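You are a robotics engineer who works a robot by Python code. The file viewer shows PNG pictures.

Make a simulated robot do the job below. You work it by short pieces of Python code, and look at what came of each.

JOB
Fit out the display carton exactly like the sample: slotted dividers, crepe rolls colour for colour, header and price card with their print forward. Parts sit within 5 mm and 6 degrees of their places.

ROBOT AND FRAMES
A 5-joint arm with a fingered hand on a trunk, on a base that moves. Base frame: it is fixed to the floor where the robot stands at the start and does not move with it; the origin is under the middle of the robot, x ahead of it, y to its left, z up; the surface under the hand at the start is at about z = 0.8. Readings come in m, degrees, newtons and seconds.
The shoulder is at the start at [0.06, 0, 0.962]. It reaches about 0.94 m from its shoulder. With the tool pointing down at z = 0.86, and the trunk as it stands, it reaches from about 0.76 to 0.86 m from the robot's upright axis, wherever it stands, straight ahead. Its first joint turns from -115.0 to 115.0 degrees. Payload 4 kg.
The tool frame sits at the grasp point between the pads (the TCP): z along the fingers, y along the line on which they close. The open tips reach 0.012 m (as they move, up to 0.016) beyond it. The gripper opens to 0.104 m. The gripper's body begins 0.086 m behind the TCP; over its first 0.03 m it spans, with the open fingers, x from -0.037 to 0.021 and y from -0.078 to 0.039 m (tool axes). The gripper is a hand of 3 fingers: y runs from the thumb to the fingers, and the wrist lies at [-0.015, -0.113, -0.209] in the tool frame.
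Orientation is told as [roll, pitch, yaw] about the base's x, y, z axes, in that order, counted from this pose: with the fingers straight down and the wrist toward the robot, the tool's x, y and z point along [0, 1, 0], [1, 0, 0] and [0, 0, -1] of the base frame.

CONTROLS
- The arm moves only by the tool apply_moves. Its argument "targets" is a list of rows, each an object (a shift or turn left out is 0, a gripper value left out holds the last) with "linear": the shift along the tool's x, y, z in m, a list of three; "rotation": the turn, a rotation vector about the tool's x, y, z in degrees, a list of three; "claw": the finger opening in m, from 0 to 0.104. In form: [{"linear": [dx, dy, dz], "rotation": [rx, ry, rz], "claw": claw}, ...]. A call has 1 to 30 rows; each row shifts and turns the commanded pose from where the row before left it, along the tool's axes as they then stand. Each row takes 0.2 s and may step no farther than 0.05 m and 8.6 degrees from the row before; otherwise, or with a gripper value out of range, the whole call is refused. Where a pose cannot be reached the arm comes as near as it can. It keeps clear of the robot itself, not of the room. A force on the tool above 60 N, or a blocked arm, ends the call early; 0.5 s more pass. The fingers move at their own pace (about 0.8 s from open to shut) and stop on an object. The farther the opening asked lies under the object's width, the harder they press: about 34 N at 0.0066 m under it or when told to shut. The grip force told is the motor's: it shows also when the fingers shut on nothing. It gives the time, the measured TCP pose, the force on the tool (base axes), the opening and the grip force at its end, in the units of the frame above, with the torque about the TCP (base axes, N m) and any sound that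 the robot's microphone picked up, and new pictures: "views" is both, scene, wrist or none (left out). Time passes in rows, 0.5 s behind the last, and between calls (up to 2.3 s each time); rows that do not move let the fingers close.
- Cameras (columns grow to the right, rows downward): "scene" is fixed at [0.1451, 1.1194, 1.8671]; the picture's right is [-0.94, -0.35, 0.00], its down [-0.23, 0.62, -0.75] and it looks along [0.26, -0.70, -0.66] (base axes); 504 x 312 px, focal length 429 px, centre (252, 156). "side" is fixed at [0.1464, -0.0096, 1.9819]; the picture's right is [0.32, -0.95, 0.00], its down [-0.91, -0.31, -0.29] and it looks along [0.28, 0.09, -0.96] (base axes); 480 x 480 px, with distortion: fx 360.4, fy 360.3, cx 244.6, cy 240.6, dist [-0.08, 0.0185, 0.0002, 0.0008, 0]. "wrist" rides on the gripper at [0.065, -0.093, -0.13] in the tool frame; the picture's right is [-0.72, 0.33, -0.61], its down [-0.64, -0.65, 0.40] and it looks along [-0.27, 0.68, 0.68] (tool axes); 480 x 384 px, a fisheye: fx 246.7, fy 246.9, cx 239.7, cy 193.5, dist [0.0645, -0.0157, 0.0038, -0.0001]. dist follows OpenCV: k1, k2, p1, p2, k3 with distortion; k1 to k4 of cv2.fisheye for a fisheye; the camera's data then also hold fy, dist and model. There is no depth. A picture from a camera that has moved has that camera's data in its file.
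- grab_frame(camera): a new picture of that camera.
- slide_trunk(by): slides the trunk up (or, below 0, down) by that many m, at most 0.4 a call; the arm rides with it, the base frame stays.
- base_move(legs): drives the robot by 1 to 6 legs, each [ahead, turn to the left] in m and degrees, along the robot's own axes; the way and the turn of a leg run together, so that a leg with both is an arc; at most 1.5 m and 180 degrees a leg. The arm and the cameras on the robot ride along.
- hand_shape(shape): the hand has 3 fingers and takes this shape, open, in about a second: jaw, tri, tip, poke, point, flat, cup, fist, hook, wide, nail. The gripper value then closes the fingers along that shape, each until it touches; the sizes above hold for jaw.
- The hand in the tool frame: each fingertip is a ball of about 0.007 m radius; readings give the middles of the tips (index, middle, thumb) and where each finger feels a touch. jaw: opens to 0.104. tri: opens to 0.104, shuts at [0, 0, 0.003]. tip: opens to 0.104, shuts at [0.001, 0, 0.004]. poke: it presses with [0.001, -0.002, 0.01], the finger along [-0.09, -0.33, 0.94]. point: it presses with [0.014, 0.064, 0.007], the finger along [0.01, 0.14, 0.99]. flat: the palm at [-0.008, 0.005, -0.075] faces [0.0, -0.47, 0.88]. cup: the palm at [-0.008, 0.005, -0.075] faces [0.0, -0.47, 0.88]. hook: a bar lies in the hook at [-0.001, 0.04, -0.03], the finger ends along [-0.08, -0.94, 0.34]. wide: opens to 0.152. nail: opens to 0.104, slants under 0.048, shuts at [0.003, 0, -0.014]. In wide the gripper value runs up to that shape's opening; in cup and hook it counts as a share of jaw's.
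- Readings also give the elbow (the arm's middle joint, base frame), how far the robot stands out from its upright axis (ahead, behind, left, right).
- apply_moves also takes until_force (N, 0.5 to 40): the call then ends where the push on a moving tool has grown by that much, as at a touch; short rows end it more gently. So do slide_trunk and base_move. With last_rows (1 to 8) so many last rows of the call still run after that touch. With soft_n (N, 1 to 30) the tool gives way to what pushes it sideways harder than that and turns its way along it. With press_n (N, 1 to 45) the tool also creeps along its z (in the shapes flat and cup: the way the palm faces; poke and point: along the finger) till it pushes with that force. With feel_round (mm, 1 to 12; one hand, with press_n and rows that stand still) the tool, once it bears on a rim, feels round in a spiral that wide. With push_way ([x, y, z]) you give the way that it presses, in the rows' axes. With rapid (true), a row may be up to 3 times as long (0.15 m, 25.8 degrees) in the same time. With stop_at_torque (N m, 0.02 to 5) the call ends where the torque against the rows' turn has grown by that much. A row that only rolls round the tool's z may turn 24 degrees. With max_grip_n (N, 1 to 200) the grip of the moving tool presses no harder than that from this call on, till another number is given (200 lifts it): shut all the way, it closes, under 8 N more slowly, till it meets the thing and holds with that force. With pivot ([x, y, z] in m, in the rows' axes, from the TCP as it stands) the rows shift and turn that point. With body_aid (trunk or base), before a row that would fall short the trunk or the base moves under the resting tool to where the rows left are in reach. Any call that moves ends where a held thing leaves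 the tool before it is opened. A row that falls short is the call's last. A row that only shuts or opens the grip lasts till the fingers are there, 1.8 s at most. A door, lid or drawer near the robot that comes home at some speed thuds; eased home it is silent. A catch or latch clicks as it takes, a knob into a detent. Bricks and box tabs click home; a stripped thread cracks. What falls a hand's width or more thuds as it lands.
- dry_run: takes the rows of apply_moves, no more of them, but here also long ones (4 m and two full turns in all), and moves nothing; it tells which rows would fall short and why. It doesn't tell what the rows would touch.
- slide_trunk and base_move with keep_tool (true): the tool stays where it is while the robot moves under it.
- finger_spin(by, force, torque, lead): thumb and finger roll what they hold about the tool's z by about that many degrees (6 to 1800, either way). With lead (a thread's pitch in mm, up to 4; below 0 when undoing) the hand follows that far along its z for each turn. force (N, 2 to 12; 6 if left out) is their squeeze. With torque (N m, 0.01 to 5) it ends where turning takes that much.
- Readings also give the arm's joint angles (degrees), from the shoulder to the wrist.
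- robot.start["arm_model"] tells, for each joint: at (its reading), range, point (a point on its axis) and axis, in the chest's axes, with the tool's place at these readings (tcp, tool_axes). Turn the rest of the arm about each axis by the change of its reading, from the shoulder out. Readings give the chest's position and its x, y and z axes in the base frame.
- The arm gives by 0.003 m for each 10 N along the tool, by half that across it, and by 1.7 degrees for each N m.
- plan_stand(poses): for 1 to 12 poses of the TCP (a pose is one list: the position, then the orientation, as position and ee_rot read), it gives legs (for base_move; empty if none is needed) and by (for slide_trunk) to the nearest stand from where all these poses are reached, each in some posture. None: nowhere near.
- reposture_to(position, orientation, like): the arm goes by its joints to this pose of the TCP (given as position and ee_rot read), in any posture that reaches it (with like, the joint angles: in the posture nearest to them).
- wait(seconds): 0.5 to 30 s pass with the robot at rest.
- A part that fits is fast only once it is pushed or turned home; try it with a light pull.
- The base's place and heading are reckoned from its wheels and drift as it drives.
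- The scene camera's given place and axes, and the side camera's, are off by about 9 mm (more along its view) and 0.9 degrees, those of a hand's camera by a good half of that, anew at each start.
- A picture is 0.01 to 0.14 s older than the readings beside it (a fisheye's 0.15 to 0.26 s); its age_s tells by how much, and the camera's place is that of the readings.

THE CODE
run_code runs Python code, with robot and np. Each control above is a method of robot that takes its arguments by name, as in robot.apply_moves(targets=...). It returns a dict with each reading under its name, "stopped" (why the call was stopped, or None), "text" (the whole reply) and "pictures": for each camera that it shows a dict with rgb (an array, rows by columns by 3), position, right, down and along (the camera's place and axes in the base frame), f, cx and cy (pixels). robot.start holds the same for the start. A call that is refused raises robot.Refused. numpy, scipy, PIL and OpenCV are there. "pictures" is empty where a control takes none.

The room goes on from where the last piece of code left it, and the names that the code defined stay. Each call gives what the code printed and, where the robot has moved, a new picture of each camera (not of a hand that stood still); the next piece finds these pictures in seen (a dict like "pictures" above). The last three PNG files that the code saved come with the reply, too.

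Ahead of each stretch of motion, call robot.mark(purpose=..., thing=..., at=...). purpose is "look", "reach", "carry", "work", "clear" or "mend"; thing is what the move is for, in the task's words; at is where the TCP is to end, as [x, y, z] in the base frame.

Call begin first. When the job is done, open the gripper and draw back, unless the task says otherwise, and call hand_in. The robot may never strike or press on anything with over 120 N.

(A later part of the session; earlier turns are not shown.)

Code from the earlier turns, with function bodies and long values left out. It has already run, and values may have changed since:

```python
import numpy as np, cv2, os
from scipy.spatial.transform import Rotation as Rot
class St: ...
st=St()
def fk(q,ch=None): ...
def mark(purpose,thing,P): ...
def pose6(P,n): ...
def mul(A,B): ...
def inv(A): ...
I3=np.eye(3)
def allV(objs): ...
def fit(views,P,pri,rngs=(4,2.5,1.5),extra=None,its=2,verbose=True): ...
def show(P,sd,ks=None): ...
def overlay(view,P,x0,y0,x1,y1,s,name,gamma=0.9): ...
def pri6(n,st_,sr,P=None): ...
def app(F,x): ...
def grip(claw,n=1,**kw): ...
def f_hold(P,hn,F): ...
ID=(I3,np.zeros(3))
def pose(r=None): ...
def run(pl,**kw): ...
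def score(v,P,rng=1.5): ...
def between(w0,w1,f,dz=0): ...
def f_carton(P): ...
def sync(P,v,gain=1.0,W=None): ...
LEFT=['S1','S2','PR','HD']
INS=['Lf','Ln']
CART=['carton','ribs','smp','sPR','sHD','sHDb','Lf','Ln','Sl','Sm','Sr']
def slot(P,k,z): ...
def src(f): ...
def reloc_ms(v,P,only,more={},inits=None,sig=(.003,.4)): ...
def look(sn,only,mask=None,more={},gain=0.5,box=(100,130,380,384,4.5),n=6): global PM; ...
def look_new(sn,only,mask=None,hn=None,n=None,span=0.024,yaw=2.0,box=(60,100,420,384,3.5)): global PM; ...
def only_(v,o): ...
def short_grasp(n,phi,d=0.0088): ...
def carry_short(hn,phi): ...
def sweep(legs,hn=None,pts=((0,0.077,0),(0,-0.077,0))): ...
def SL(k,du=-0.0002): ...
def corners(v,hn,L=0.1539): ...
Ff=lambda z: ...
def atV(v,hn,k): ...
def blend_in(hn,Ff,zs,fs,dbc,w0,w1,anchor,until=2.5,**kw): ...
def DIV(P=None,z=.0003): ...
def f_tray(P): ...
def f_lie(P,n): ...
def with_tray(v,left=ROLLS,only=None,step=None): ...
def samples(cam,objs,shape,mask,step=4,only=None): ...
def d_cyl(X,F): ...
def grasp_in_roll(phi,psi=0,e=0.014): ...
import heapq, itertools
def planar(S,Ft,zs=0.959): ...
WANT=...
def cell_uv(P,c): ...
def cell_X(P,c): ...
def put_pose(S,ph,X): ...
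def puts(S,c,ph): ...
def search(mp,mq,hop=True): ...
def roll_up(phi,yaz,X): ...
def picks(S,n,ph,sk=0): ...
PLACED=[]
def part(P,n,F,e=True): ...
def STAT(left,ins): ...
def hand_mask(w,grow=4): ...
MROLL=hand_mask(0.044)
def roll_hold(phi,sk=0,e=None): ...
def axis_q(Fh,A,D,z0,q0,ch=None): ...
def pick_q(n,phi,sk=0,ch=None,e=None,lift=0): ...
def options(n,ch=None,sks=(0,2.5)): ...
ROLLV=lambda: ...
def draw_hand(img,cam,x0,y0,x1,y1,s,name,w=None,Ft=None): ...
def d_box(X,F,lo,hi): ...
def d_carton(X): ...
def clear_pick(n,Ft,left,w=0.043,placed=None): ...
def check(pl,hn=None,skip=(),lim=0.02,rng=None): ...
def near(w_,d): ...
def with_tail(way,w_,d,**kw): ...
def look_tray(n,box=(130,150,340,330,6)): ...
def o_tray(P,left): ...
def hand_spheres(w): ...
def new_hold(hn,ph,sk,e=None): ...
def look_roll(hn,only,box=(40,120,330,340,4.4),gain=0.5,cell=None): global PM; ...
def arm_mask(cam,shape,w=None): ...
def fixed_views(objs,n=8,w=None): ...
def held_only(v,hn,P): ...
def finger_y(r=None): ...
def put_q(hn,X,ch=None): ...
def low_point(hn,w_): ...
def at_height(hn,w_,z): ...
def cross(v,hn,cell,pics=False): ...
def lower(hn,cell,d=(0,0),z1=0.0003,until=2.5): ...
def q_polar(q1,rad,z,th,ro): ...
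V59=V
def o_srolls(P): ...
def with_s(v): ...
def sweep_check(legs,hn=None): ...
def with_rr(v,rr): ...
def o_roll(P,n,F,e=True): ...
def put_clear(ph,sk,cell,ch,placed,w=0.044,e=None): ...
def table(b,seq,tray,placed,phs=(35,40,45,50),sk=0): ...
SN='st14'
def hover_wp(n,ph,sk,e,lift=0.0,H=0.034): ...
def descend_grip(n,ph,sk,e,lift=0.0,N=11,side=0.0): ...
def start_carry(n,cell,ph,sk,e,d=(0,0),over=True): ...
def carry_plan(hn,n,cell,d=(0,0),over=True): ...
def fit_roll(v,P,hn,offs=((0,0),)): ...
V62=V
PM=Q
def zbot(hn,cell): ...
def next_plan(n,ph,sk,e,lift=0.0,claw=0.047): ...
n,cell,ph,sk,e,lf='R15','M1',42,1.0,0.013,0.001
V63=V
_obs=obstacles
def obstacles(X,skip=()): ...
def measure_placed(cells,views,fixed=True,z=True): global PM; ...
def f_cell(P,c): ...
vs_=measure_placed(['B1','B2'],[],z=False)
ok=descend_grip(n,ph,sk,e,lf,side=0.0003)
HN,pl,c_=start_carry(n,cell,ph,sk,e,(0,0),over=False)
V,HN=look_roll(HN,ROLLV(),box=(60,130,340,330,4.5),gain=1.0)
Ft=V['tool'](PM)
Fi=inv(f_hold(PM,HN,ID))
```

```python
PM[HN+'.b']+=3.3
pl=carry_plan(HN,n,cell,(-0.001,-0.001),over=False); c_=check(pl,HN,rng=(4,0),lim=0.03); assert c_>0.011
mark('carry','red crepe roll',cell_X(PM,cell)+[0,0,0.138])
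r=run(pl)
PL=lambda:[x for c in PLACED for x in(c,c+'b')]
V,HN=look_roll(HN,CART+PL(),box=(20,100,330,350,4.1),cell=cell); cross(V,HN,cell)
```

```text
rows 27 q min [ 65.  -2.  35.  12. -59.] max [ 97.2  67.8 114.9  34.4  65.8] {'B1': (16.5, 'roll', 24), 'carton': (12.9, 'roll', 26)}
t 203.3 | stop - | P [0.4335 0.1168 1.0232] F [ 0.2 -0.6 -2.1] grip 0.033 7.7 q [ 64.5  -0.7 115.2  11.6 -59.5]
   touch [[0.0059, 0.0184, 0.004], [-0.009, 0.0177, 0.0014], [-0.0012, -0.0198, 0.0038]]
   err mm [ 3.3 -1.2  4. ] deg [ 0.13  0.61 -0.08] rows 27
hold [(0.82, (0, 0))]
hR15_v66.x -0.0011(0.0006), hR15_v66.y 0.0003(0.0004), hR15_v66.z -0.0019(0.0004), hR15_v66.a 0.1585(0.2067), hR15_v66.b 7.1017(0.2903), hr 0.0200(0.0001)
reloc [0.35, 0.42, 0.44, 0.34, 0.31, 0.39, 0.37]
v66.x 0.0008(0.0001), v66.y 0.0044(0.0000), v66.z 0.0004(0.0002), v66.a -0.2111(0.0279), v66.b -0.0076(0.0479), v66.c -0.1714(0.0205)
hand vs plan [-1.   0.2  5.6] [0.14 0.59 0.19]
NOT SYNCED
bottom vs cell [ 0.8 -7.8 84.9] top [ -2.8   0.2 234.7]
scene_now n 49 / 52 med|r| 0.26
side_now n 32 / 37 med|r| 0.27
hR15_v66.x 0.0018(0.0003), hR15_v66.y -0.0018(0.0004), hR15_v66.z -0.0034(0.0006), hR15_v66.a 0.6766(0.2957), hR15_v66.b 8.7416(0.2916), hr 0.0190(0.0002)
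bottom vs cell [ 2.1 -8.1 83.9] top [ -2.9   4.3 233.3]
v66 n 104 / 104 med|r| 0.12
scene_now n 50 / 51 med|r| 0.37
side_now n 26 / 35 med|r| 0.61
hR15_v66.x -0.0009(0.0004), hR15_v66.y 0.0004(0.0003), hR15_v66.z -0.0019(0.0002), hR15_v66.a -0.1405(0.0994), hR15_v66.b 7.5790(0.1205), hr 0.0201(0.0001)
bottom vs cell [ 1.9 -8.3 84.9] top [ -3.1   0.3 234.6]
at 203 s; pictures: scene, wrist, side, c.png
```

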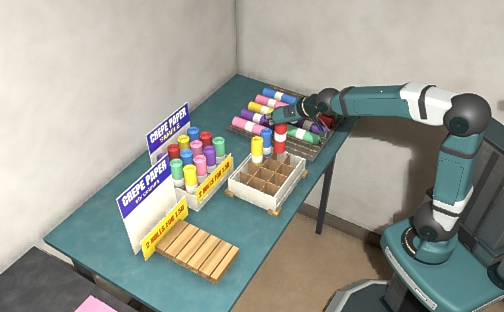

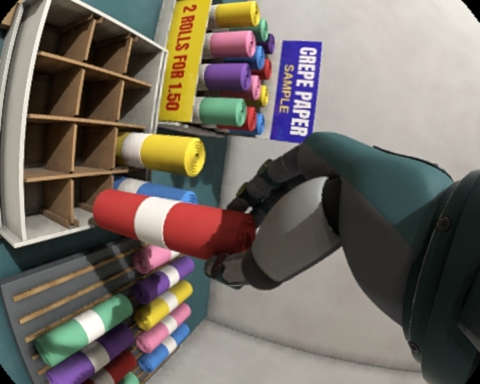

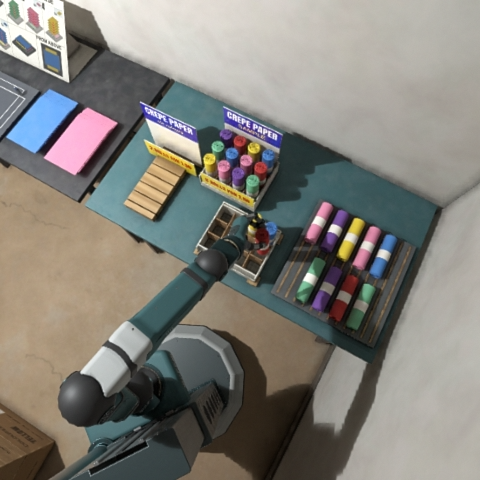

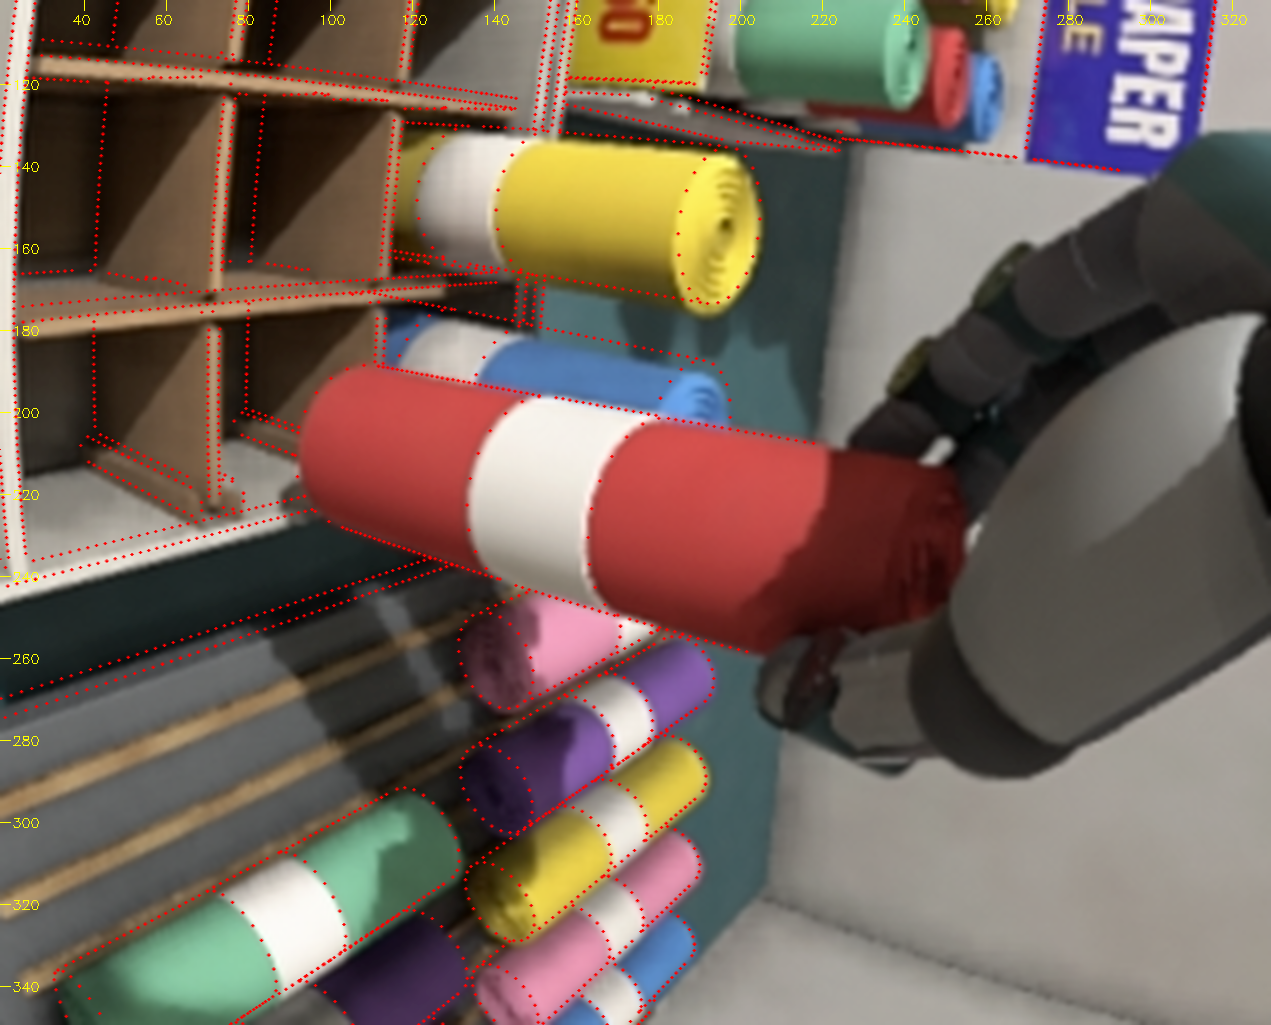

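```python
def coarse(v,P,only,span=0.007,step=0.001):
    g=cv2.GaussianBlur(v['img'],(0,0),1.1); gx=cv2.Sobel(g,cv2.CV_32F,1,0)/8; gy=cv2.Sobel(g,cv2.CV_32F,0,1)/8
    objs=v['objs'](P); cam=v['cam'](P); i,j,f,uv,nr,own=samples(cam,objs,v['img'].shape,v.get('mask'),8,only)
    Vx=allV(objs); X=Vx[i]+(Vx[j]-Vx[i])*f[:,None]; Jx=np.stack([(cam.proj(X-d*1e-3)-uv)*1e3 for d in np.eye(3)],-1)
    a_=np.arange(-span,span+1e-9,step); D=np.array(list(itertools.product(a_,a_,a_))); p=uv[None]+np.einsum('nij,dj->dni',Jx,D)
    x=np.clip(p[...,0].astype(int),0,479); y=np.clip(p[...,1].astype(int),0,383)
    sc=np.sqrt(np.linalg.norm(gx[y,x]*nr[:,:1]+gy[y,x]*nr[:,1:],axis=2)).mean(1); return D[sc.argmax()],sc.max()
def reloc_ms(v,P,only,more={},inits=None,sig=(.003,.4)):
    vv=dict(v); vv['only']=only; n=v['name']; best=[]; K=('.x','.y','.z','.a','.b','.c')
    Q0=dict(P); Q0.update({n+k:0.0 for k in K}); p_,R_=pose(); D=mul(inv(v['tool'](Q0)),(R_,p_)); pl=np.r_[D[1],np.degrees(Rot.from_matrix(D[0]).as_rotvec())]
    cand=[]
    for rot in(pl[3:],np.zeros(3),pl[3:]/2):
        Q=dict(P); Q.update(zip([n+k for k in K],map(float,np.r_[pl[:3],rot]))); d,s_=coarse(v,Q,only); cand.append((s_,np.r_[pl[:3]+R_.T@d,rot]))
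    cand.sort(key=lambda c:-c[0])
    for x in [c[1] for c in cand]+[pl,np.zeros(6)]:
        Q=dict(P); Q.update(zip([n+k for k in K],map(float,x)))
        Q,sd=fit([vv],Q,{**pri6(n,sig[0],sig[1],Q),**more},rngs=(3,2,1.5),verbose=False); best.append((score(vv,Q),Q,sd))
        if best[-1][0]>0.63: break
    print('reloc',[round(b[0],2) for b in best]); best.sort(key=lambda b:-b[0]); s,Q,sd=best[0]
    if more: show(Q,sd,list(more))
    print('hand vs plan',np.round((v['tool'](Q)[1]-pose()[0])*1e3,1),np.round(np.degrees(Rot.from_matrix(v['tool'](Q)[0]@pose()[1].T).as_rotvec()),2)); v['score']=s; return Q
ALL_=lambda:CART+PL()+ROLLV()
PM=reloc_ms(V,PM,ALL_()); sync(PM,V,0.5,V['W_']); overlay(V,PM,0,60,330,350,3.8,'c.png')
F=mul(inv(f_cell(PM,cell)),f_hold(PM,HN,V['tool'](PM))); print('bottom vs cell',np.round(F[1]*1e3,1),'top',np.round(app(F,[0,0,PM['rl']])*1e3,1))
cross(V,HN,cell)
```

```text
reloc [0.64]
hand vs plan [-1.1  3.3  5.8] [0.15 0.66 0.02]
  commanded - seen [ 1.1  0.1 -0.2]
bottom vs cell [ 0.5 -4.7 85.2] top [ -2.9   3.3 234.9]
scene_now n 53 / 54 med|r| 0.23
side_now n 35 / 38 med|r| 0.14
hR15_v66.x -0.0005(0.0003), hR15_v66.y -0.0004(0.0004), hR15_v66.z -0.0029(0.0006), hR15_v66.a 0.4738(0.2746), hR15_v66.b 8.2807(0.2917), hr 0.0191(0.0002)
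bottom vs cell [ 1.6 -6.5 84.4] top [ -2.8   4.6 234. ]
v66 n 103 / 104 med|r| 0.1
scene_now n 52 / 54 med|r| 0.28
side_now n 32 / 37 med|r| 0.33
hR15_v66.x -0.0007(0.0003), hR15_v66.y 0.0006(0.0002), hR15_v66.z -0.0017(0.0002), hR15_v66.a -0.1490(0.0899), hR15_v66.b 7.6027(0.1070), hr 0.0200(0.0000)
bottom vs cell [ 1.3 -5.1 85.4] top [ -3.5   3.6 235.1]
at 203 s; pictures: c.png
```

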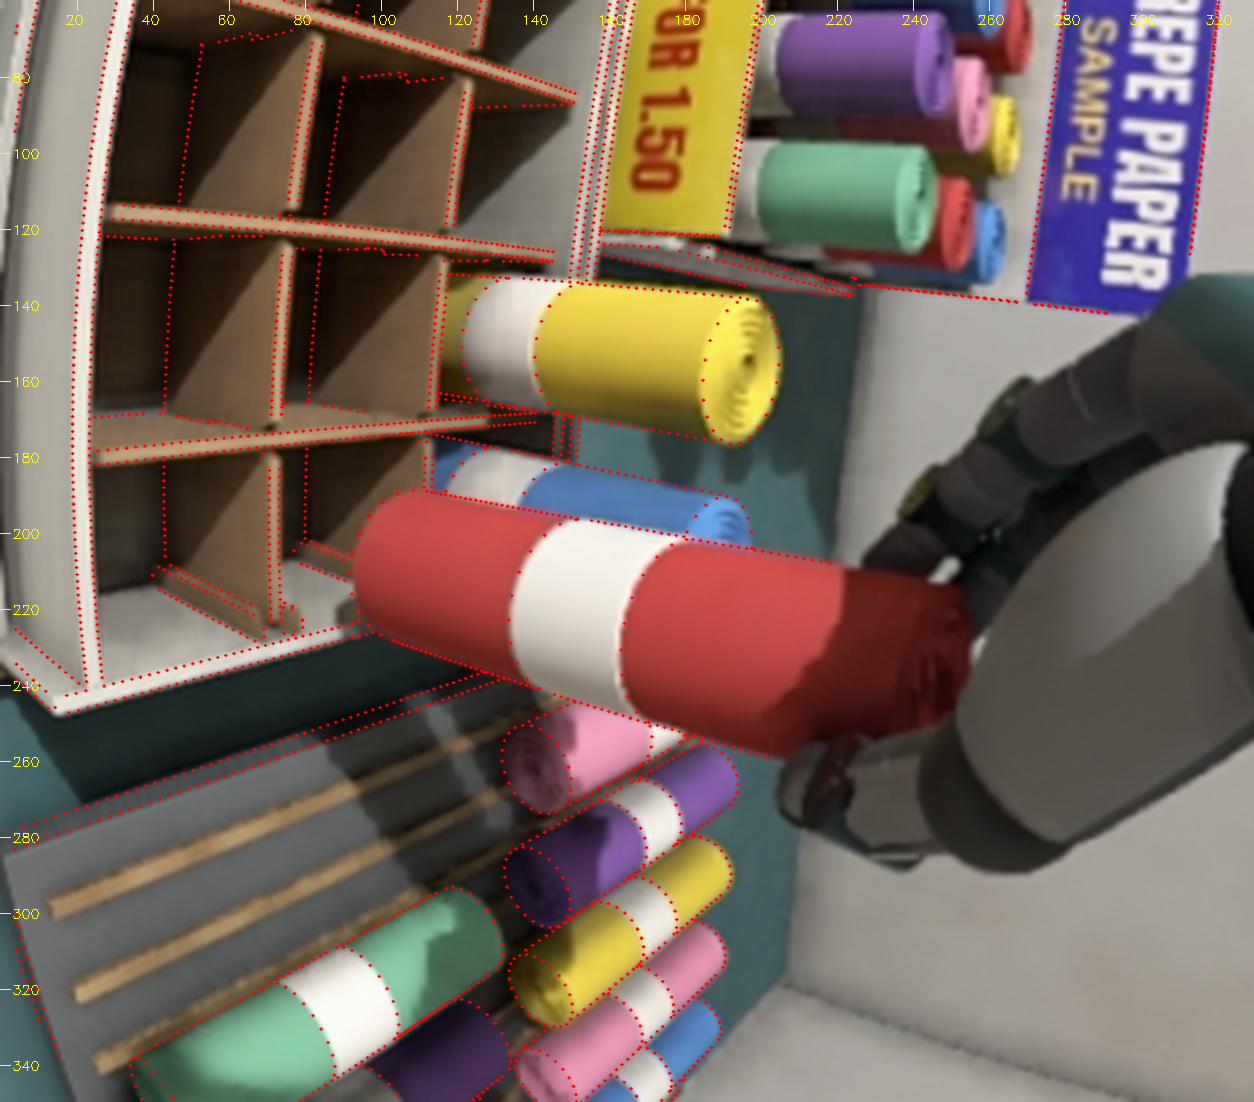

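```python
def cross(v,hn,cell,upd=True):
    global PM
    ob=held_only(v,hn,PM); vw=dict(v); vw.update(objs=ob,only=['RH','RHb'],step=3); fv=fixed_views(ob); vw['w']=0.6
    pri={**pri6(hn,[.002,.0005,.003],[2,2,0],PM),'hr':(.0199,.0002)}
    Q,sd=fit([vw]+fv,PM,pri,rngs=(2,1.5),verbose=False); show(Q,sd,[hn+k for k in('.x','.z','.a','.b')])
    F=mul(inv(mul(f_carton(Q),(I3,np.r_[cell_uv(Q,cell),Q['fl']]))),f_hold(Q,hn,v['tool'](Q))); print('joint: bottom vs cell',np.round(F[1]*1e3,1),'top',np.round(app(F,[0,0,PM['rl']])*1e3,1))
    if upd: PM=Q
    return F
cross(V,HN,cell)
r=lower(HN,cell,(-0.001,-0.0005),z1=0.0025)
V,HN2=look_roll(HN,ALL_(),box=(20,100,330,350,4.1),cell=cell); cross(V,HN2,cell)
F=mul(inv(f_cell(PM,cell)),f_hold(PM,HN,V['tool'](PM))); print('with the old hold',np.round(F[1]*1e3,1))
```

```text
hR15_v66.x -0.0007(0.0003), hR15_v66.z -0.0018(0.0002), hR15_v66.a -0.1231(0.1221), hR15_v66.b 7.6294(0.1421)
joint: bottom vs cell [ 1.3 -5.1 85.7] top [ -3.4   3.6 235.4]
  correction mm [ 1.2 -3.5  0.6] q [ 0.6  1.1 -2.6  3.8  3.8]
  rows 19 q min [ 65.   0. 113.   2. -58.] max [ 65.1   6.4 120.2  14.1 -55.6] {}
t 207.4 | stop - | P [0.4318 0.1192 0.9418] F [ 0.2 -0.3 -0.5] grip 0.0347 7.5 q [ 65.    6.5 120.2   1.4 -55.7]
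   touch [[0.0053, 0.0192, 0.0047], [-0.0086, 0.0191, 0.0023], [-0.0017, -0.0191, 0.0033]]
   err mm [ 0.4  1.2 -0.5] deg [-0.13 -0.22 -0.11] rows 19
hold [(0.72, (0, 0))]
hR15_v67.x -0.0003(0.0006), hR15_v67.y 0.0001(0.0004), hR15_v67.z -0.0020(0.0004), hR15_v67.a 0.8354(0.2529), hR15_v67.b 8.3822(0.2871), hr 0.0200(0.0001)
reloc [0.67]
hand vs plan [1.7 0.1 0.3] [-0.1  -0.21  0.05]
  commanded - seen [-0.6 -0.3  0.1]
bottom vs cell [ 0.4 -2.8  2.3] top [  0.9   0.5 152.3]
hR15_v67.x -0.0005(0.0003), hR15_v67.z -0.0021(0.0003), hR15_v67.a 0.9583(0.2585), hR15_v67.b 8.2354(0.2922)
joint: bottom vs cell [ 0.1 -2.8  2.5] top [  1.2   0.4 152.5]
with the old hold [ 1.2 -0.7  2.4]
at 207 s; pictures: scene, wrist, side, c.png
```

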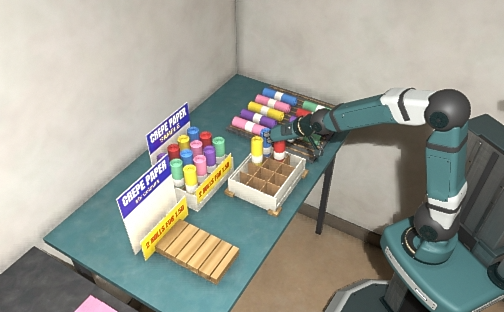

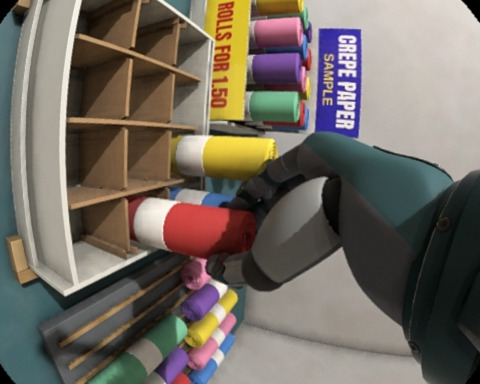

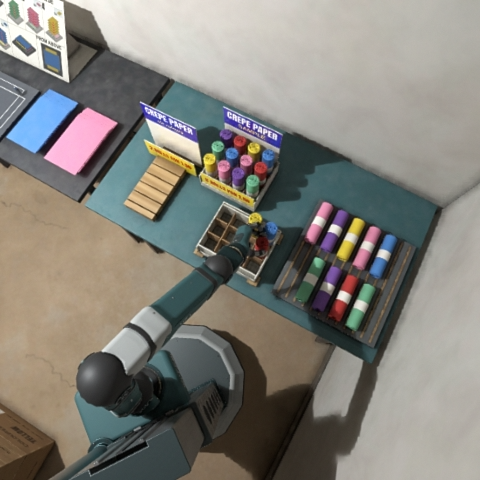

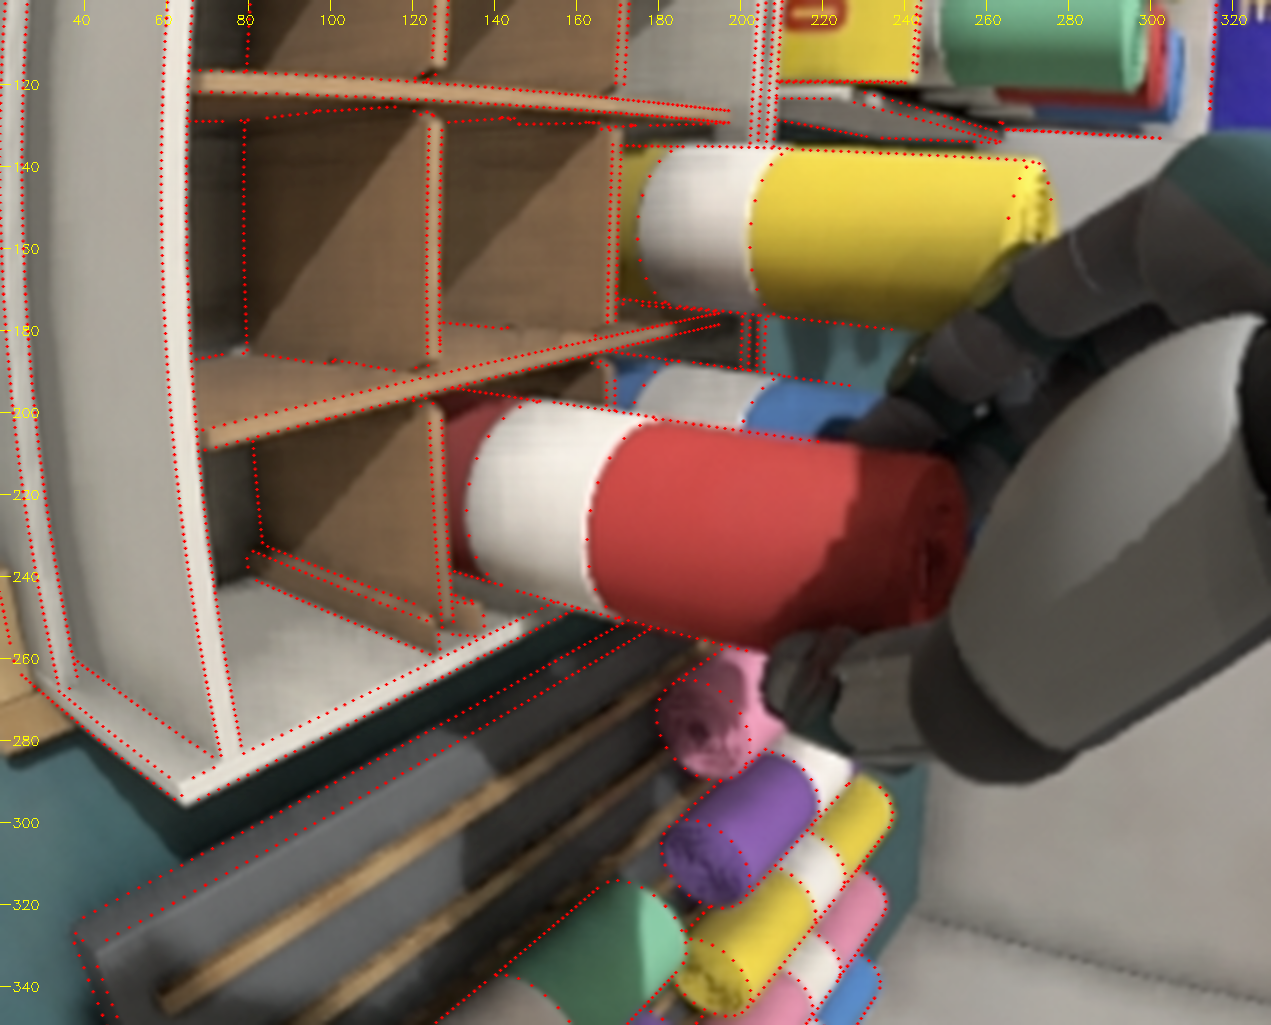

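```python
HN=HN2
def settle(hn,cell,d=(0,0),z=0.0008,claw=0.043,gain=0.8):
    X=cell_X(PM,cell)+[d[0],d[1],z]; w0=(pose()[0],st.q); w1=between(w0,put_q(hn,X),gain); w1=near(w1,[0,0,(put_q(hn,X)[0]-w1[0])[2]])
    ws=[between(w0,w1,f) for f in(0.6,1)]; ws[0]=near(ws[0],[0,0,(w0[0]-ws[0][0])[2]*0.7]); print('  settle mm',np.round((w1[0]-w0[0])*1e3,1),np.round(w1[1]-w0[1],1))
    r=run(([(p,fk(q)[1]) for p,q in ws],[None]*2,[q for p,q in ws]),until_force=2.5)
    mark('clear',WANT[cell]+' crepe roll',pose()[0]+[0,0,0.04]); r=grip(claw)
    if cell not in PLACED: PLACED.append(cell)
    PM['in'+cell+'.x'],PM['in'+cell+'.y']=d; return r
r=settle(HN,cell,(-0.0005,-0.0003))
V=look(SN,[x for x in ALL_() if not x.startswith(cell)],mask=MROLL,box=None); V68=V
vs_=measure_placed(PLACED,[V],z=False); overlay(V,PM,60,130,300,350,5,'c.png');
```

```text
settle mm [-0.8 -0.1 -1.7] [ 0.1  0.   0.4 -0.6  1.2]
t 208.7 | stop stopped in row 2: the force on the tool changed by as much a | P [0.4322 0.1189 0.9411] F [-0.5  0.   1.3] grip 0.0342 9.7 q [ 65.    6.4 120.2   1.6 -54.5]
   touch [[0.0058, 0.0201, 0.004], [-0.0091, 0.0191, 0.0016], [-0.0018, -0.0194, 0.0031]]
   err mm [0.4 1.2 0.1] deg [-0.04  0.28 -0.16] rows 2
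t 209.5 | stop - | P [0.4321 0.1189 0.941 ] F [ 0.3 -0.4  0.1] grip 0.042 0.0 q [ 65.    6.4 120.2   1.5 -54.5]
   mean force [-0.12, 0.03, 0.44]
   tips [[0.0055, 0.029, 0.0038], [-0.0107, 0.0275, 0.0038], [-0.0017, -0.0275, 0.0029]]
reloc [0.66]
hand vs plan [ 0.2 -0.5 -1. ] [ 0.01 -0.08 -0.06]
  commanded - seen [-0.2  0.2 -0.2]
v68 n 140 / 147 med|r| 0.19
scene_now n 110 / 122 med|r| 0.34
side_now n 59 / 78 med|r| 0.28
{'B1': [3.7, -1.0], 'B2': [5.6, 1.2], 'M1': [0.4, -1.5]} rfz 0.36
at 210 s; pictures: scene, wrist, side, c.png
```

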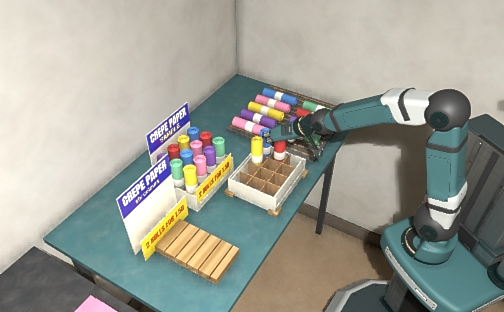

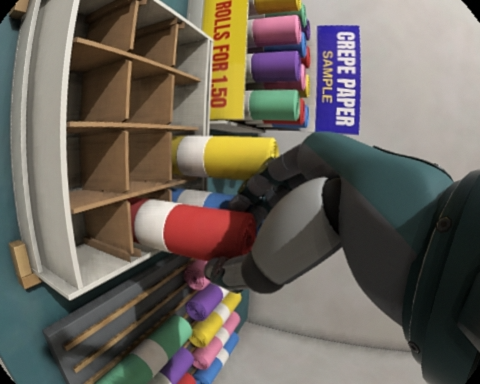

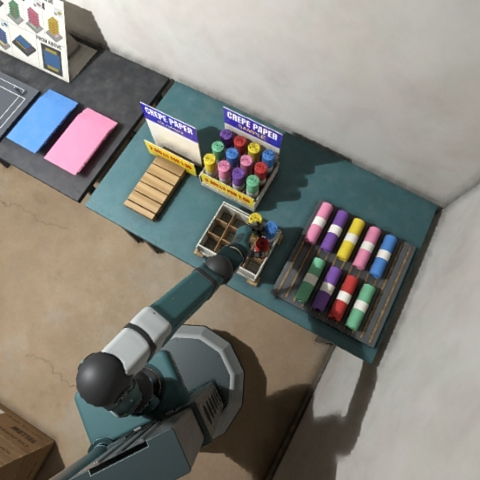

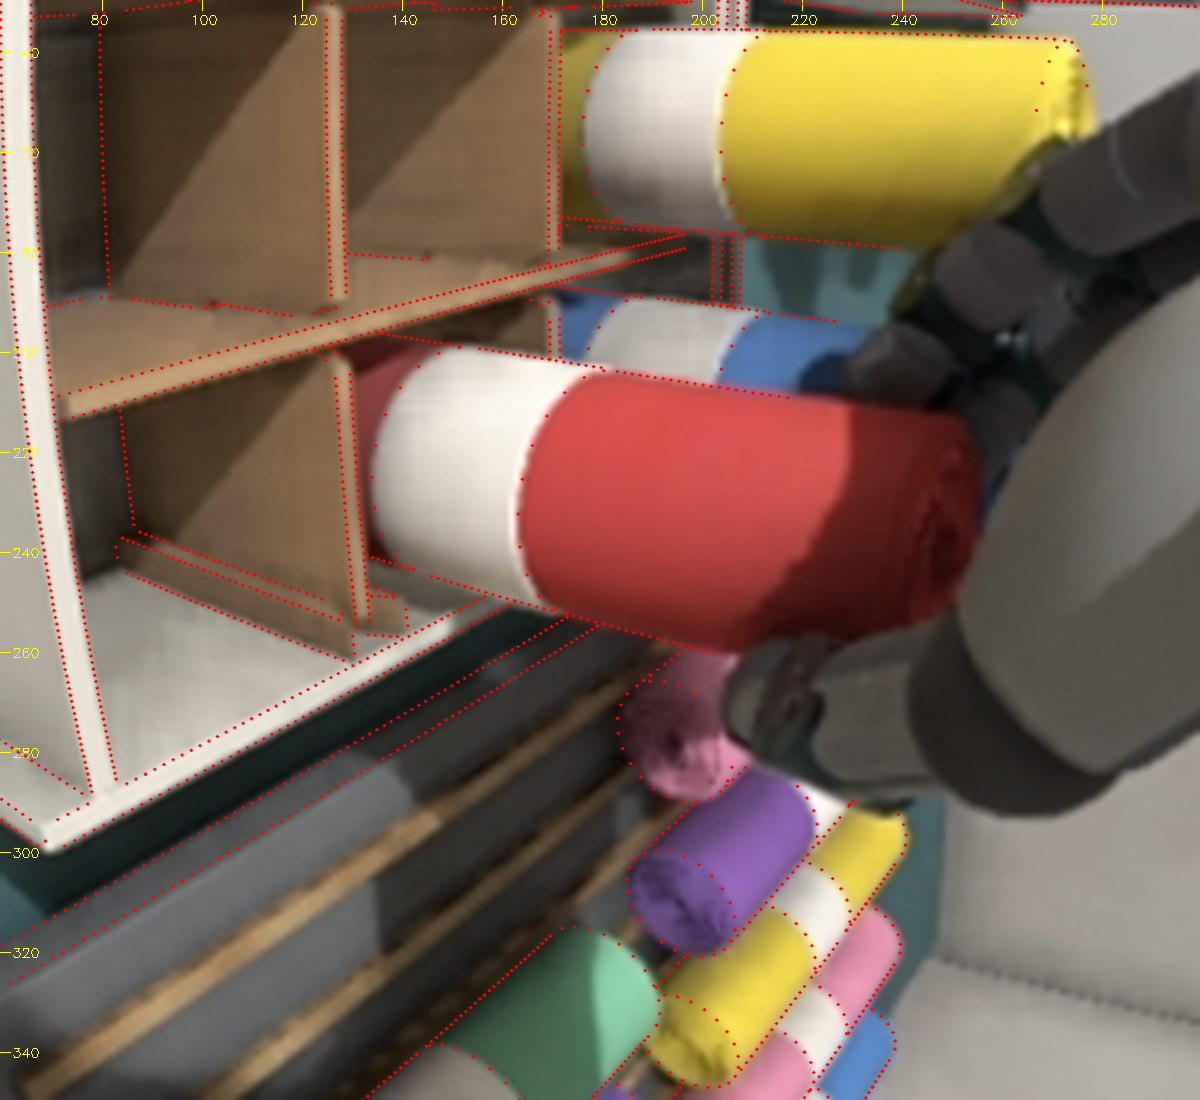

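```python
PM['rfz']=0.001
new_hold('hB2',35,0,0.014); XB=f_cell(PM,'B2')[1]; wg=put_q('hB2',XB); wh=near(wg,[0,0,0.034])
mark('mend','yellow crepe roll',wg[0])
w_=(pose()[0],st.q); up=near(w_,[0,0,0.04])
pl=with_tail([near(w_,[0,0,0.024]),between(up,near(wh,[0,0,0.012]),0.2,0.002),between(up,near(wh,[0,0,0.012]),0.7,0.004)],wh,[0,0,0.005],vmax=0.02,rmax=5,claw=0.048,cspan=(0.4,0.8)); c_=check(pl,rng=(2,0))
r=run(pl)
V=look(SN,ALL_(),mask=MROLL,box=None); V69=V
vs_=measure_placed(PLACED,[V59,V62,V63,V68,V69],z=True); overlay(V,PM,60,130,300,350,5,'c.png');
```

```text
rows 10 q min [ 58.   4. 117. -10. -67.] max [ 65.1   9.8 119.9   6.2 -54.5] {'M1': (16.5, 'thumb', 2), 'B2': (10.4, 'index', 9)}
t 211.9 | stop - | P [0.4908 0.1724 0.9732] F [-0.3  0.4 -0.6] grip 0.0479 0.0 q [ 58.3   9.7 117.6 -10.2 -67.3]
   err mm [0.5 0.1 1.2] deg [ 0.07 -0.21 -0.04] rows 10
reloc [0.62, 0.62, 0.62, 0.62, 0.19]
hand vs plan [-0.8  0.8  1.2] [-0.23 -0.19  0.07]
  commanded - seen [ 0.3 -0.3 -0. ]
v59 n 63 / 73 med|r| 0.25
v62 n 71 / 86 med|r| 0.38
v63 n 130 / 150 med|r| 0.27
v68 n 141 / 147 med|r| 0.27
v69 n 198 / 264 med|r| 0.33
scene_now n 78 / 85 med|r| 0.37
side_now n 92 / 126 med|r| 0.38
{'B1': [1.4, -0.9], 'B2': [5.0, 1.0], 'M1': [-0.3, -1.5]} rfz 0.81
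at 212 s; pictures: scene, wrist, side, c.png
```

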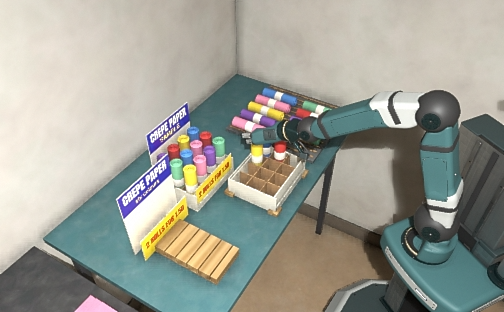

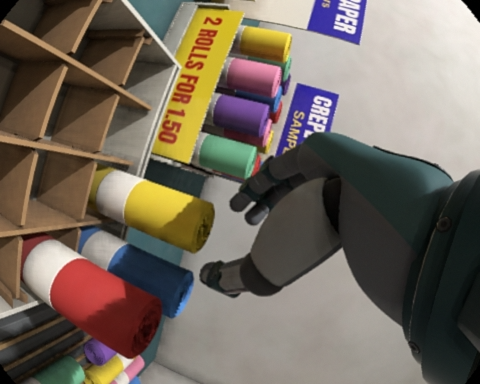

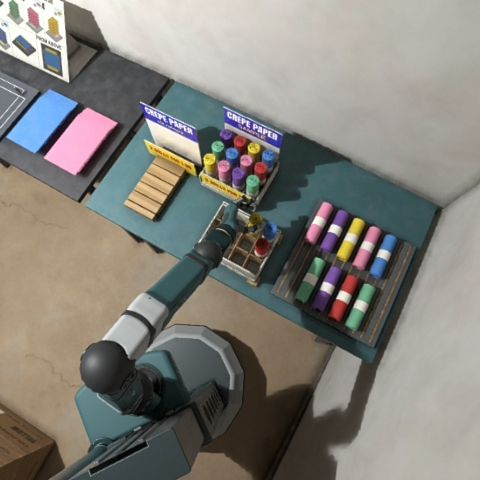

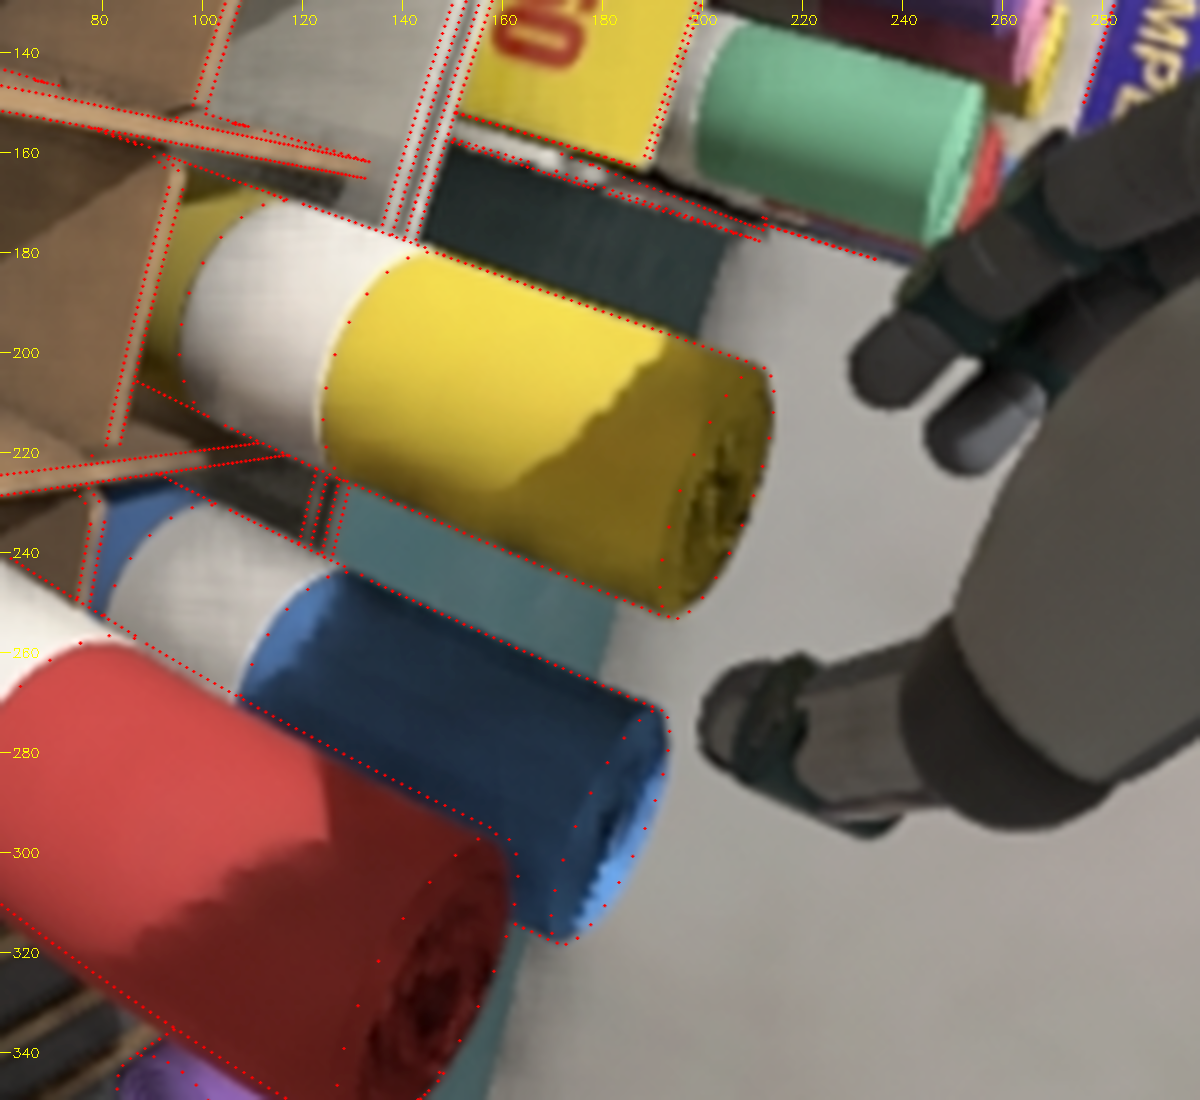

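```python
XB=f_cell(PM,'B2')[1]; wg=put_q('hB2',XB); P_=pose()[0]; print(np.round((wg[0]-P_)*1e3,1))
ws=[near(between((P_,st.q),wg,f),[0,0,(P_[2]-wg[0][2])*(f-g)]) for f,g in((0.7,0.1),(1,0.3),(1,0.5),(1,0.7),(1,0.87),(1,0.97),(1,1))]
r=run(([(p,fk(q)[1]) for p,q in ws],[None]*len(ws),[q for p,q in ws]),until_force=2.5)
assert not r['stopped']
r=grip(0.0,max_grip_n=8); PLACED.remove('B2')
w0=(pose()[0],st.q); ws=[near(w0,d) for d in([0,0,0.002],[-0.002,-0.0002,0.003],[-0.0045,-0.0005,0.0025])]
r=run(([(p,fk(q)[1]) for p,q in ws],[None]*len(ws),[q for p,q in ws]),until_force=3)
V,HN=look_roll('hB2',ALL_(),box=(20,100,330,350,4.1),cell=None); cross(V,HN,'B2');
```

```text
[ -0.2  -0.6 -35.3]
t 213.9 | stop - | P [0.4891 0.1728 0.9387] F [-0.6 -0.   0.4] grip 0.0479 0.0 q [ 58.4  13.2 119.7 -15.8 -67.3]
   err mm [-0.6  0.6  0.9] deg [ 0.07 -0.21 -0.01] rows 7
t 215.0 | stop - | P [0.4892 0.1728 0.9388] F [-0.1  0.2  0.4] grip 0.0356 8.0 q [ 58.4  13.2 119.7 -15.8 -67.3]
   mean force [-0.17, 0.12, 0.11]
   touch [[0.0056, 0.0193, 0.0045], [-0.011, 0.0177, 0.0028], [0.0003, -0.0207, 0.0034]]
   tips [[0.0061, 0.0248, 0.004], [-0.0106, 0.0236, 0.0041], [0.0009, -0.026, 0.0034]]
t 215.9 | stop - | P [0.4842 0.1718 0.9414] F [ 0.3  0.1 -0.6] grip 0.0348 8.1 q [ 58.5  12.2 120.3 -15.5 -67.3]
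   touch [[0.0052, 0.0183, 0.0042], [-0.0105, 0.0184, 0.0028], [0.0002, -0.0202, 0.0026]]
   err mm [-1.   0.1  1.1] deg [-0.21 -0.21 -0.04] rows 3
hold [(0.79, (0, 0))]
hB2_v70.x 0.0000(0.0006), hB2_v70.y 0.0017(0.0004), hB2_v70.z 0.0010(0.0003), hB2_v70.a -1.0473(0.2422), hB2_v70.b 2.5618(0.3250), hr 0.0201(0.0001)
reloc [0.66]
hand vs plan [ 2.  -0.2 -1.3] [-0.29 -0.18  0.11]
  commanded - seen [-0.1  0.2 -0.6]
hB2_v70.x 0.0005(0.0003), hB2_v70.z 0.0014(0.0002), hB2_v70.a -1.1153(0.2481), hB2_v70.b 2.6101(0.3097)
joint: bottom vs cell [ 7.4 -4.   3.9] top [  0.1  -0.5 153.6]
at 216 s; pictures: scene, wrist, side, c.png
```

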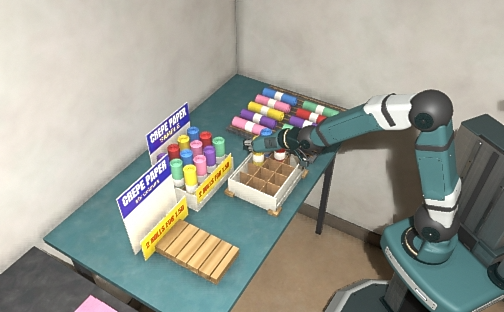

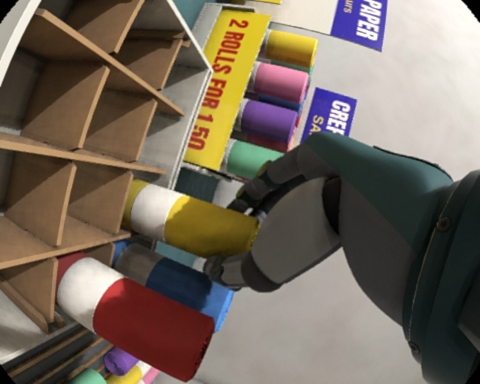

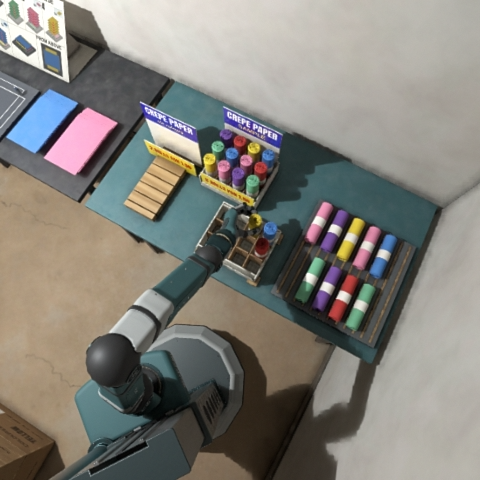

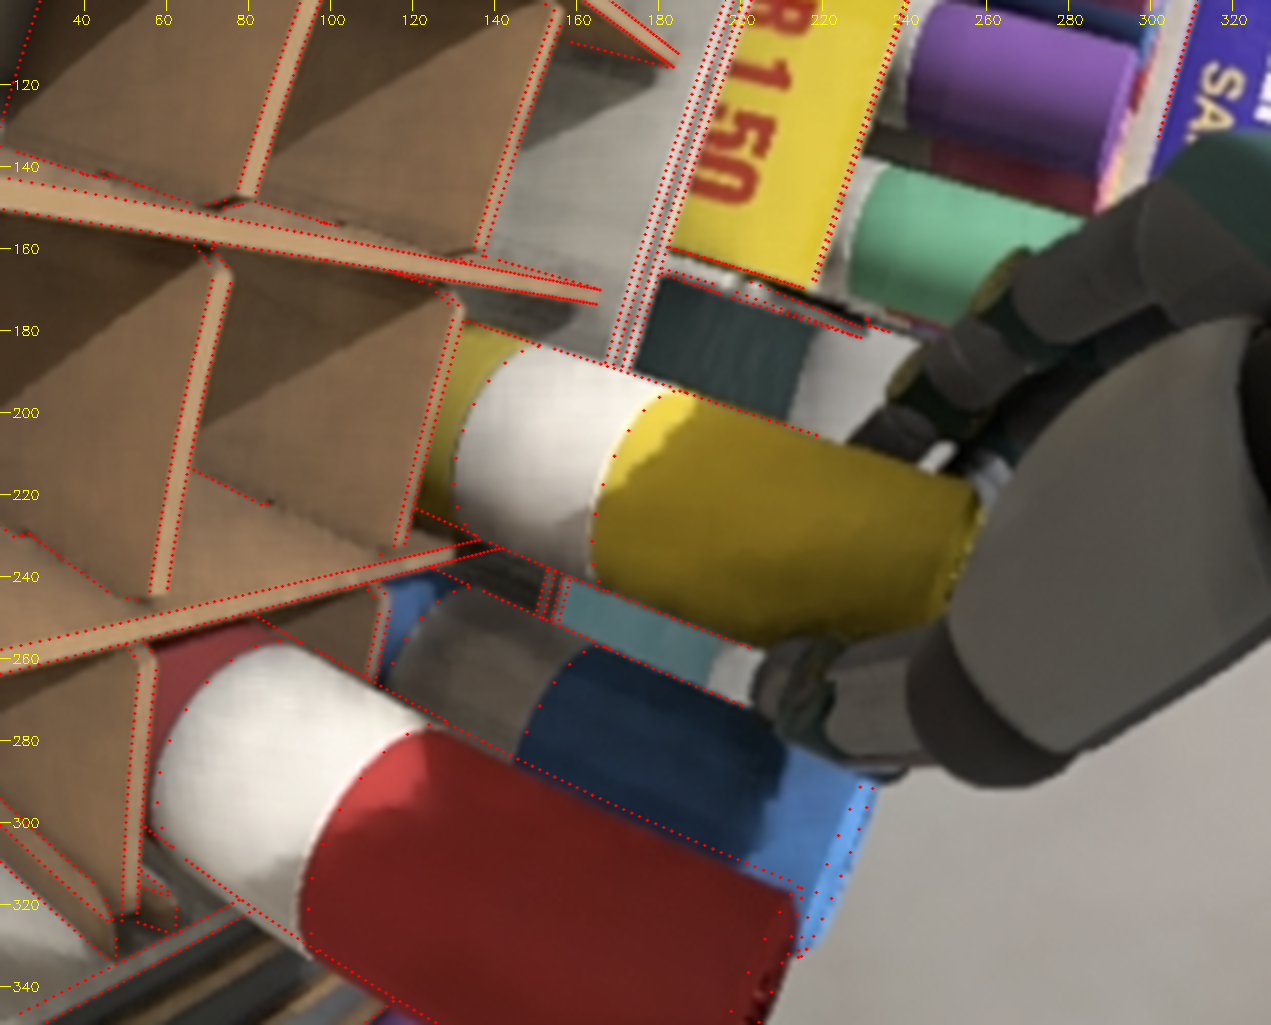

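```python
def plumb(hn,cell,d=(0,0),z=0.002,gain=0.9):
    X=cell_X(PM,cell)+[d[0],d[1],z]; w0=(pose()[0],st.q); w1=between(w0,put_q(hn,X),gain); w1=near(w1,[0,0,(put_q(hn,X)[0]-w1[0])[2]])
    ws=[between(w0,w1,f) for f in(0.35,0.75,1)]; ws[0]=near(ws[0],[0,0,max(0,(w0[0]-ws[0][0])[2])]); ws[1]=near(ws[1],[0,0,max(0,(w0[0]-ws[1][0])[2]*0.7)]); print('  plumb mm',np.round((w1[0]-w0[0])*1e3,1),np.round(w1[1]-w0[1],1))
    return run(([(p,fk(q)[1]) for p,q in ws],[None]*3,[q for p,q in ws]),until_force=2.5)
r=plumb(HN,'B2',(0,0),0.0028)
V,HN=look_roll(HN,ALL_(),box=(20,100,330,350,4.1),cell=None); cross(V,HN,'B2');
```

```text
plumb mm [-0.6  0.6 -0.1] [ 0.  -0.1 -1.6  4.2  1.1]
t 216.9 | stop - | P [0.4882 0.1711 0.9371] F [-0.5 -0.8 -0.7] grip 0.0348 8.6 q [ 58.5  12.2 118.8 -11.3 -66.4]
   touch [[0.0063, 0.0194, 0.0046], [-0.0109, 0.0185, 0.003], [-0.0001, -0.0207, 0.0027]]
   err mm [ 1.8 -1.1 -1.2] deg [-0.23  0.04  0.03] rows 3
hold [(0.78, (0, 0))]
hB2_v71.x 0.0001(0.0006), hB2_v71.y 0.0017(0.0004), hB2_v71.z 0.0013(0.0003), hB2_v71.a -0.9878(0.2510), hB2_v71.b 2.5640(0.3406), hr 0.0201(0.0001)
reloc [0.65]
hand vs plan [-2.1  0.   0.4] [-0.41 -0.34  0.24]
  commanded - seen [0.  0.2 0.4]
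hB2_v71.x -0.0012(0.0004), hB2_v71.z 0.0009(0.0003), hB2_v71.a -0.9276(0.2705), hB2_v71.b 2.1292(0.3422)
joint: bottom vs cell [ 0.2 -1.3  2.7] top [ -0.2  -0.4 152.6]
at 217 s; pictures: scene, wrist, side, c.png
```

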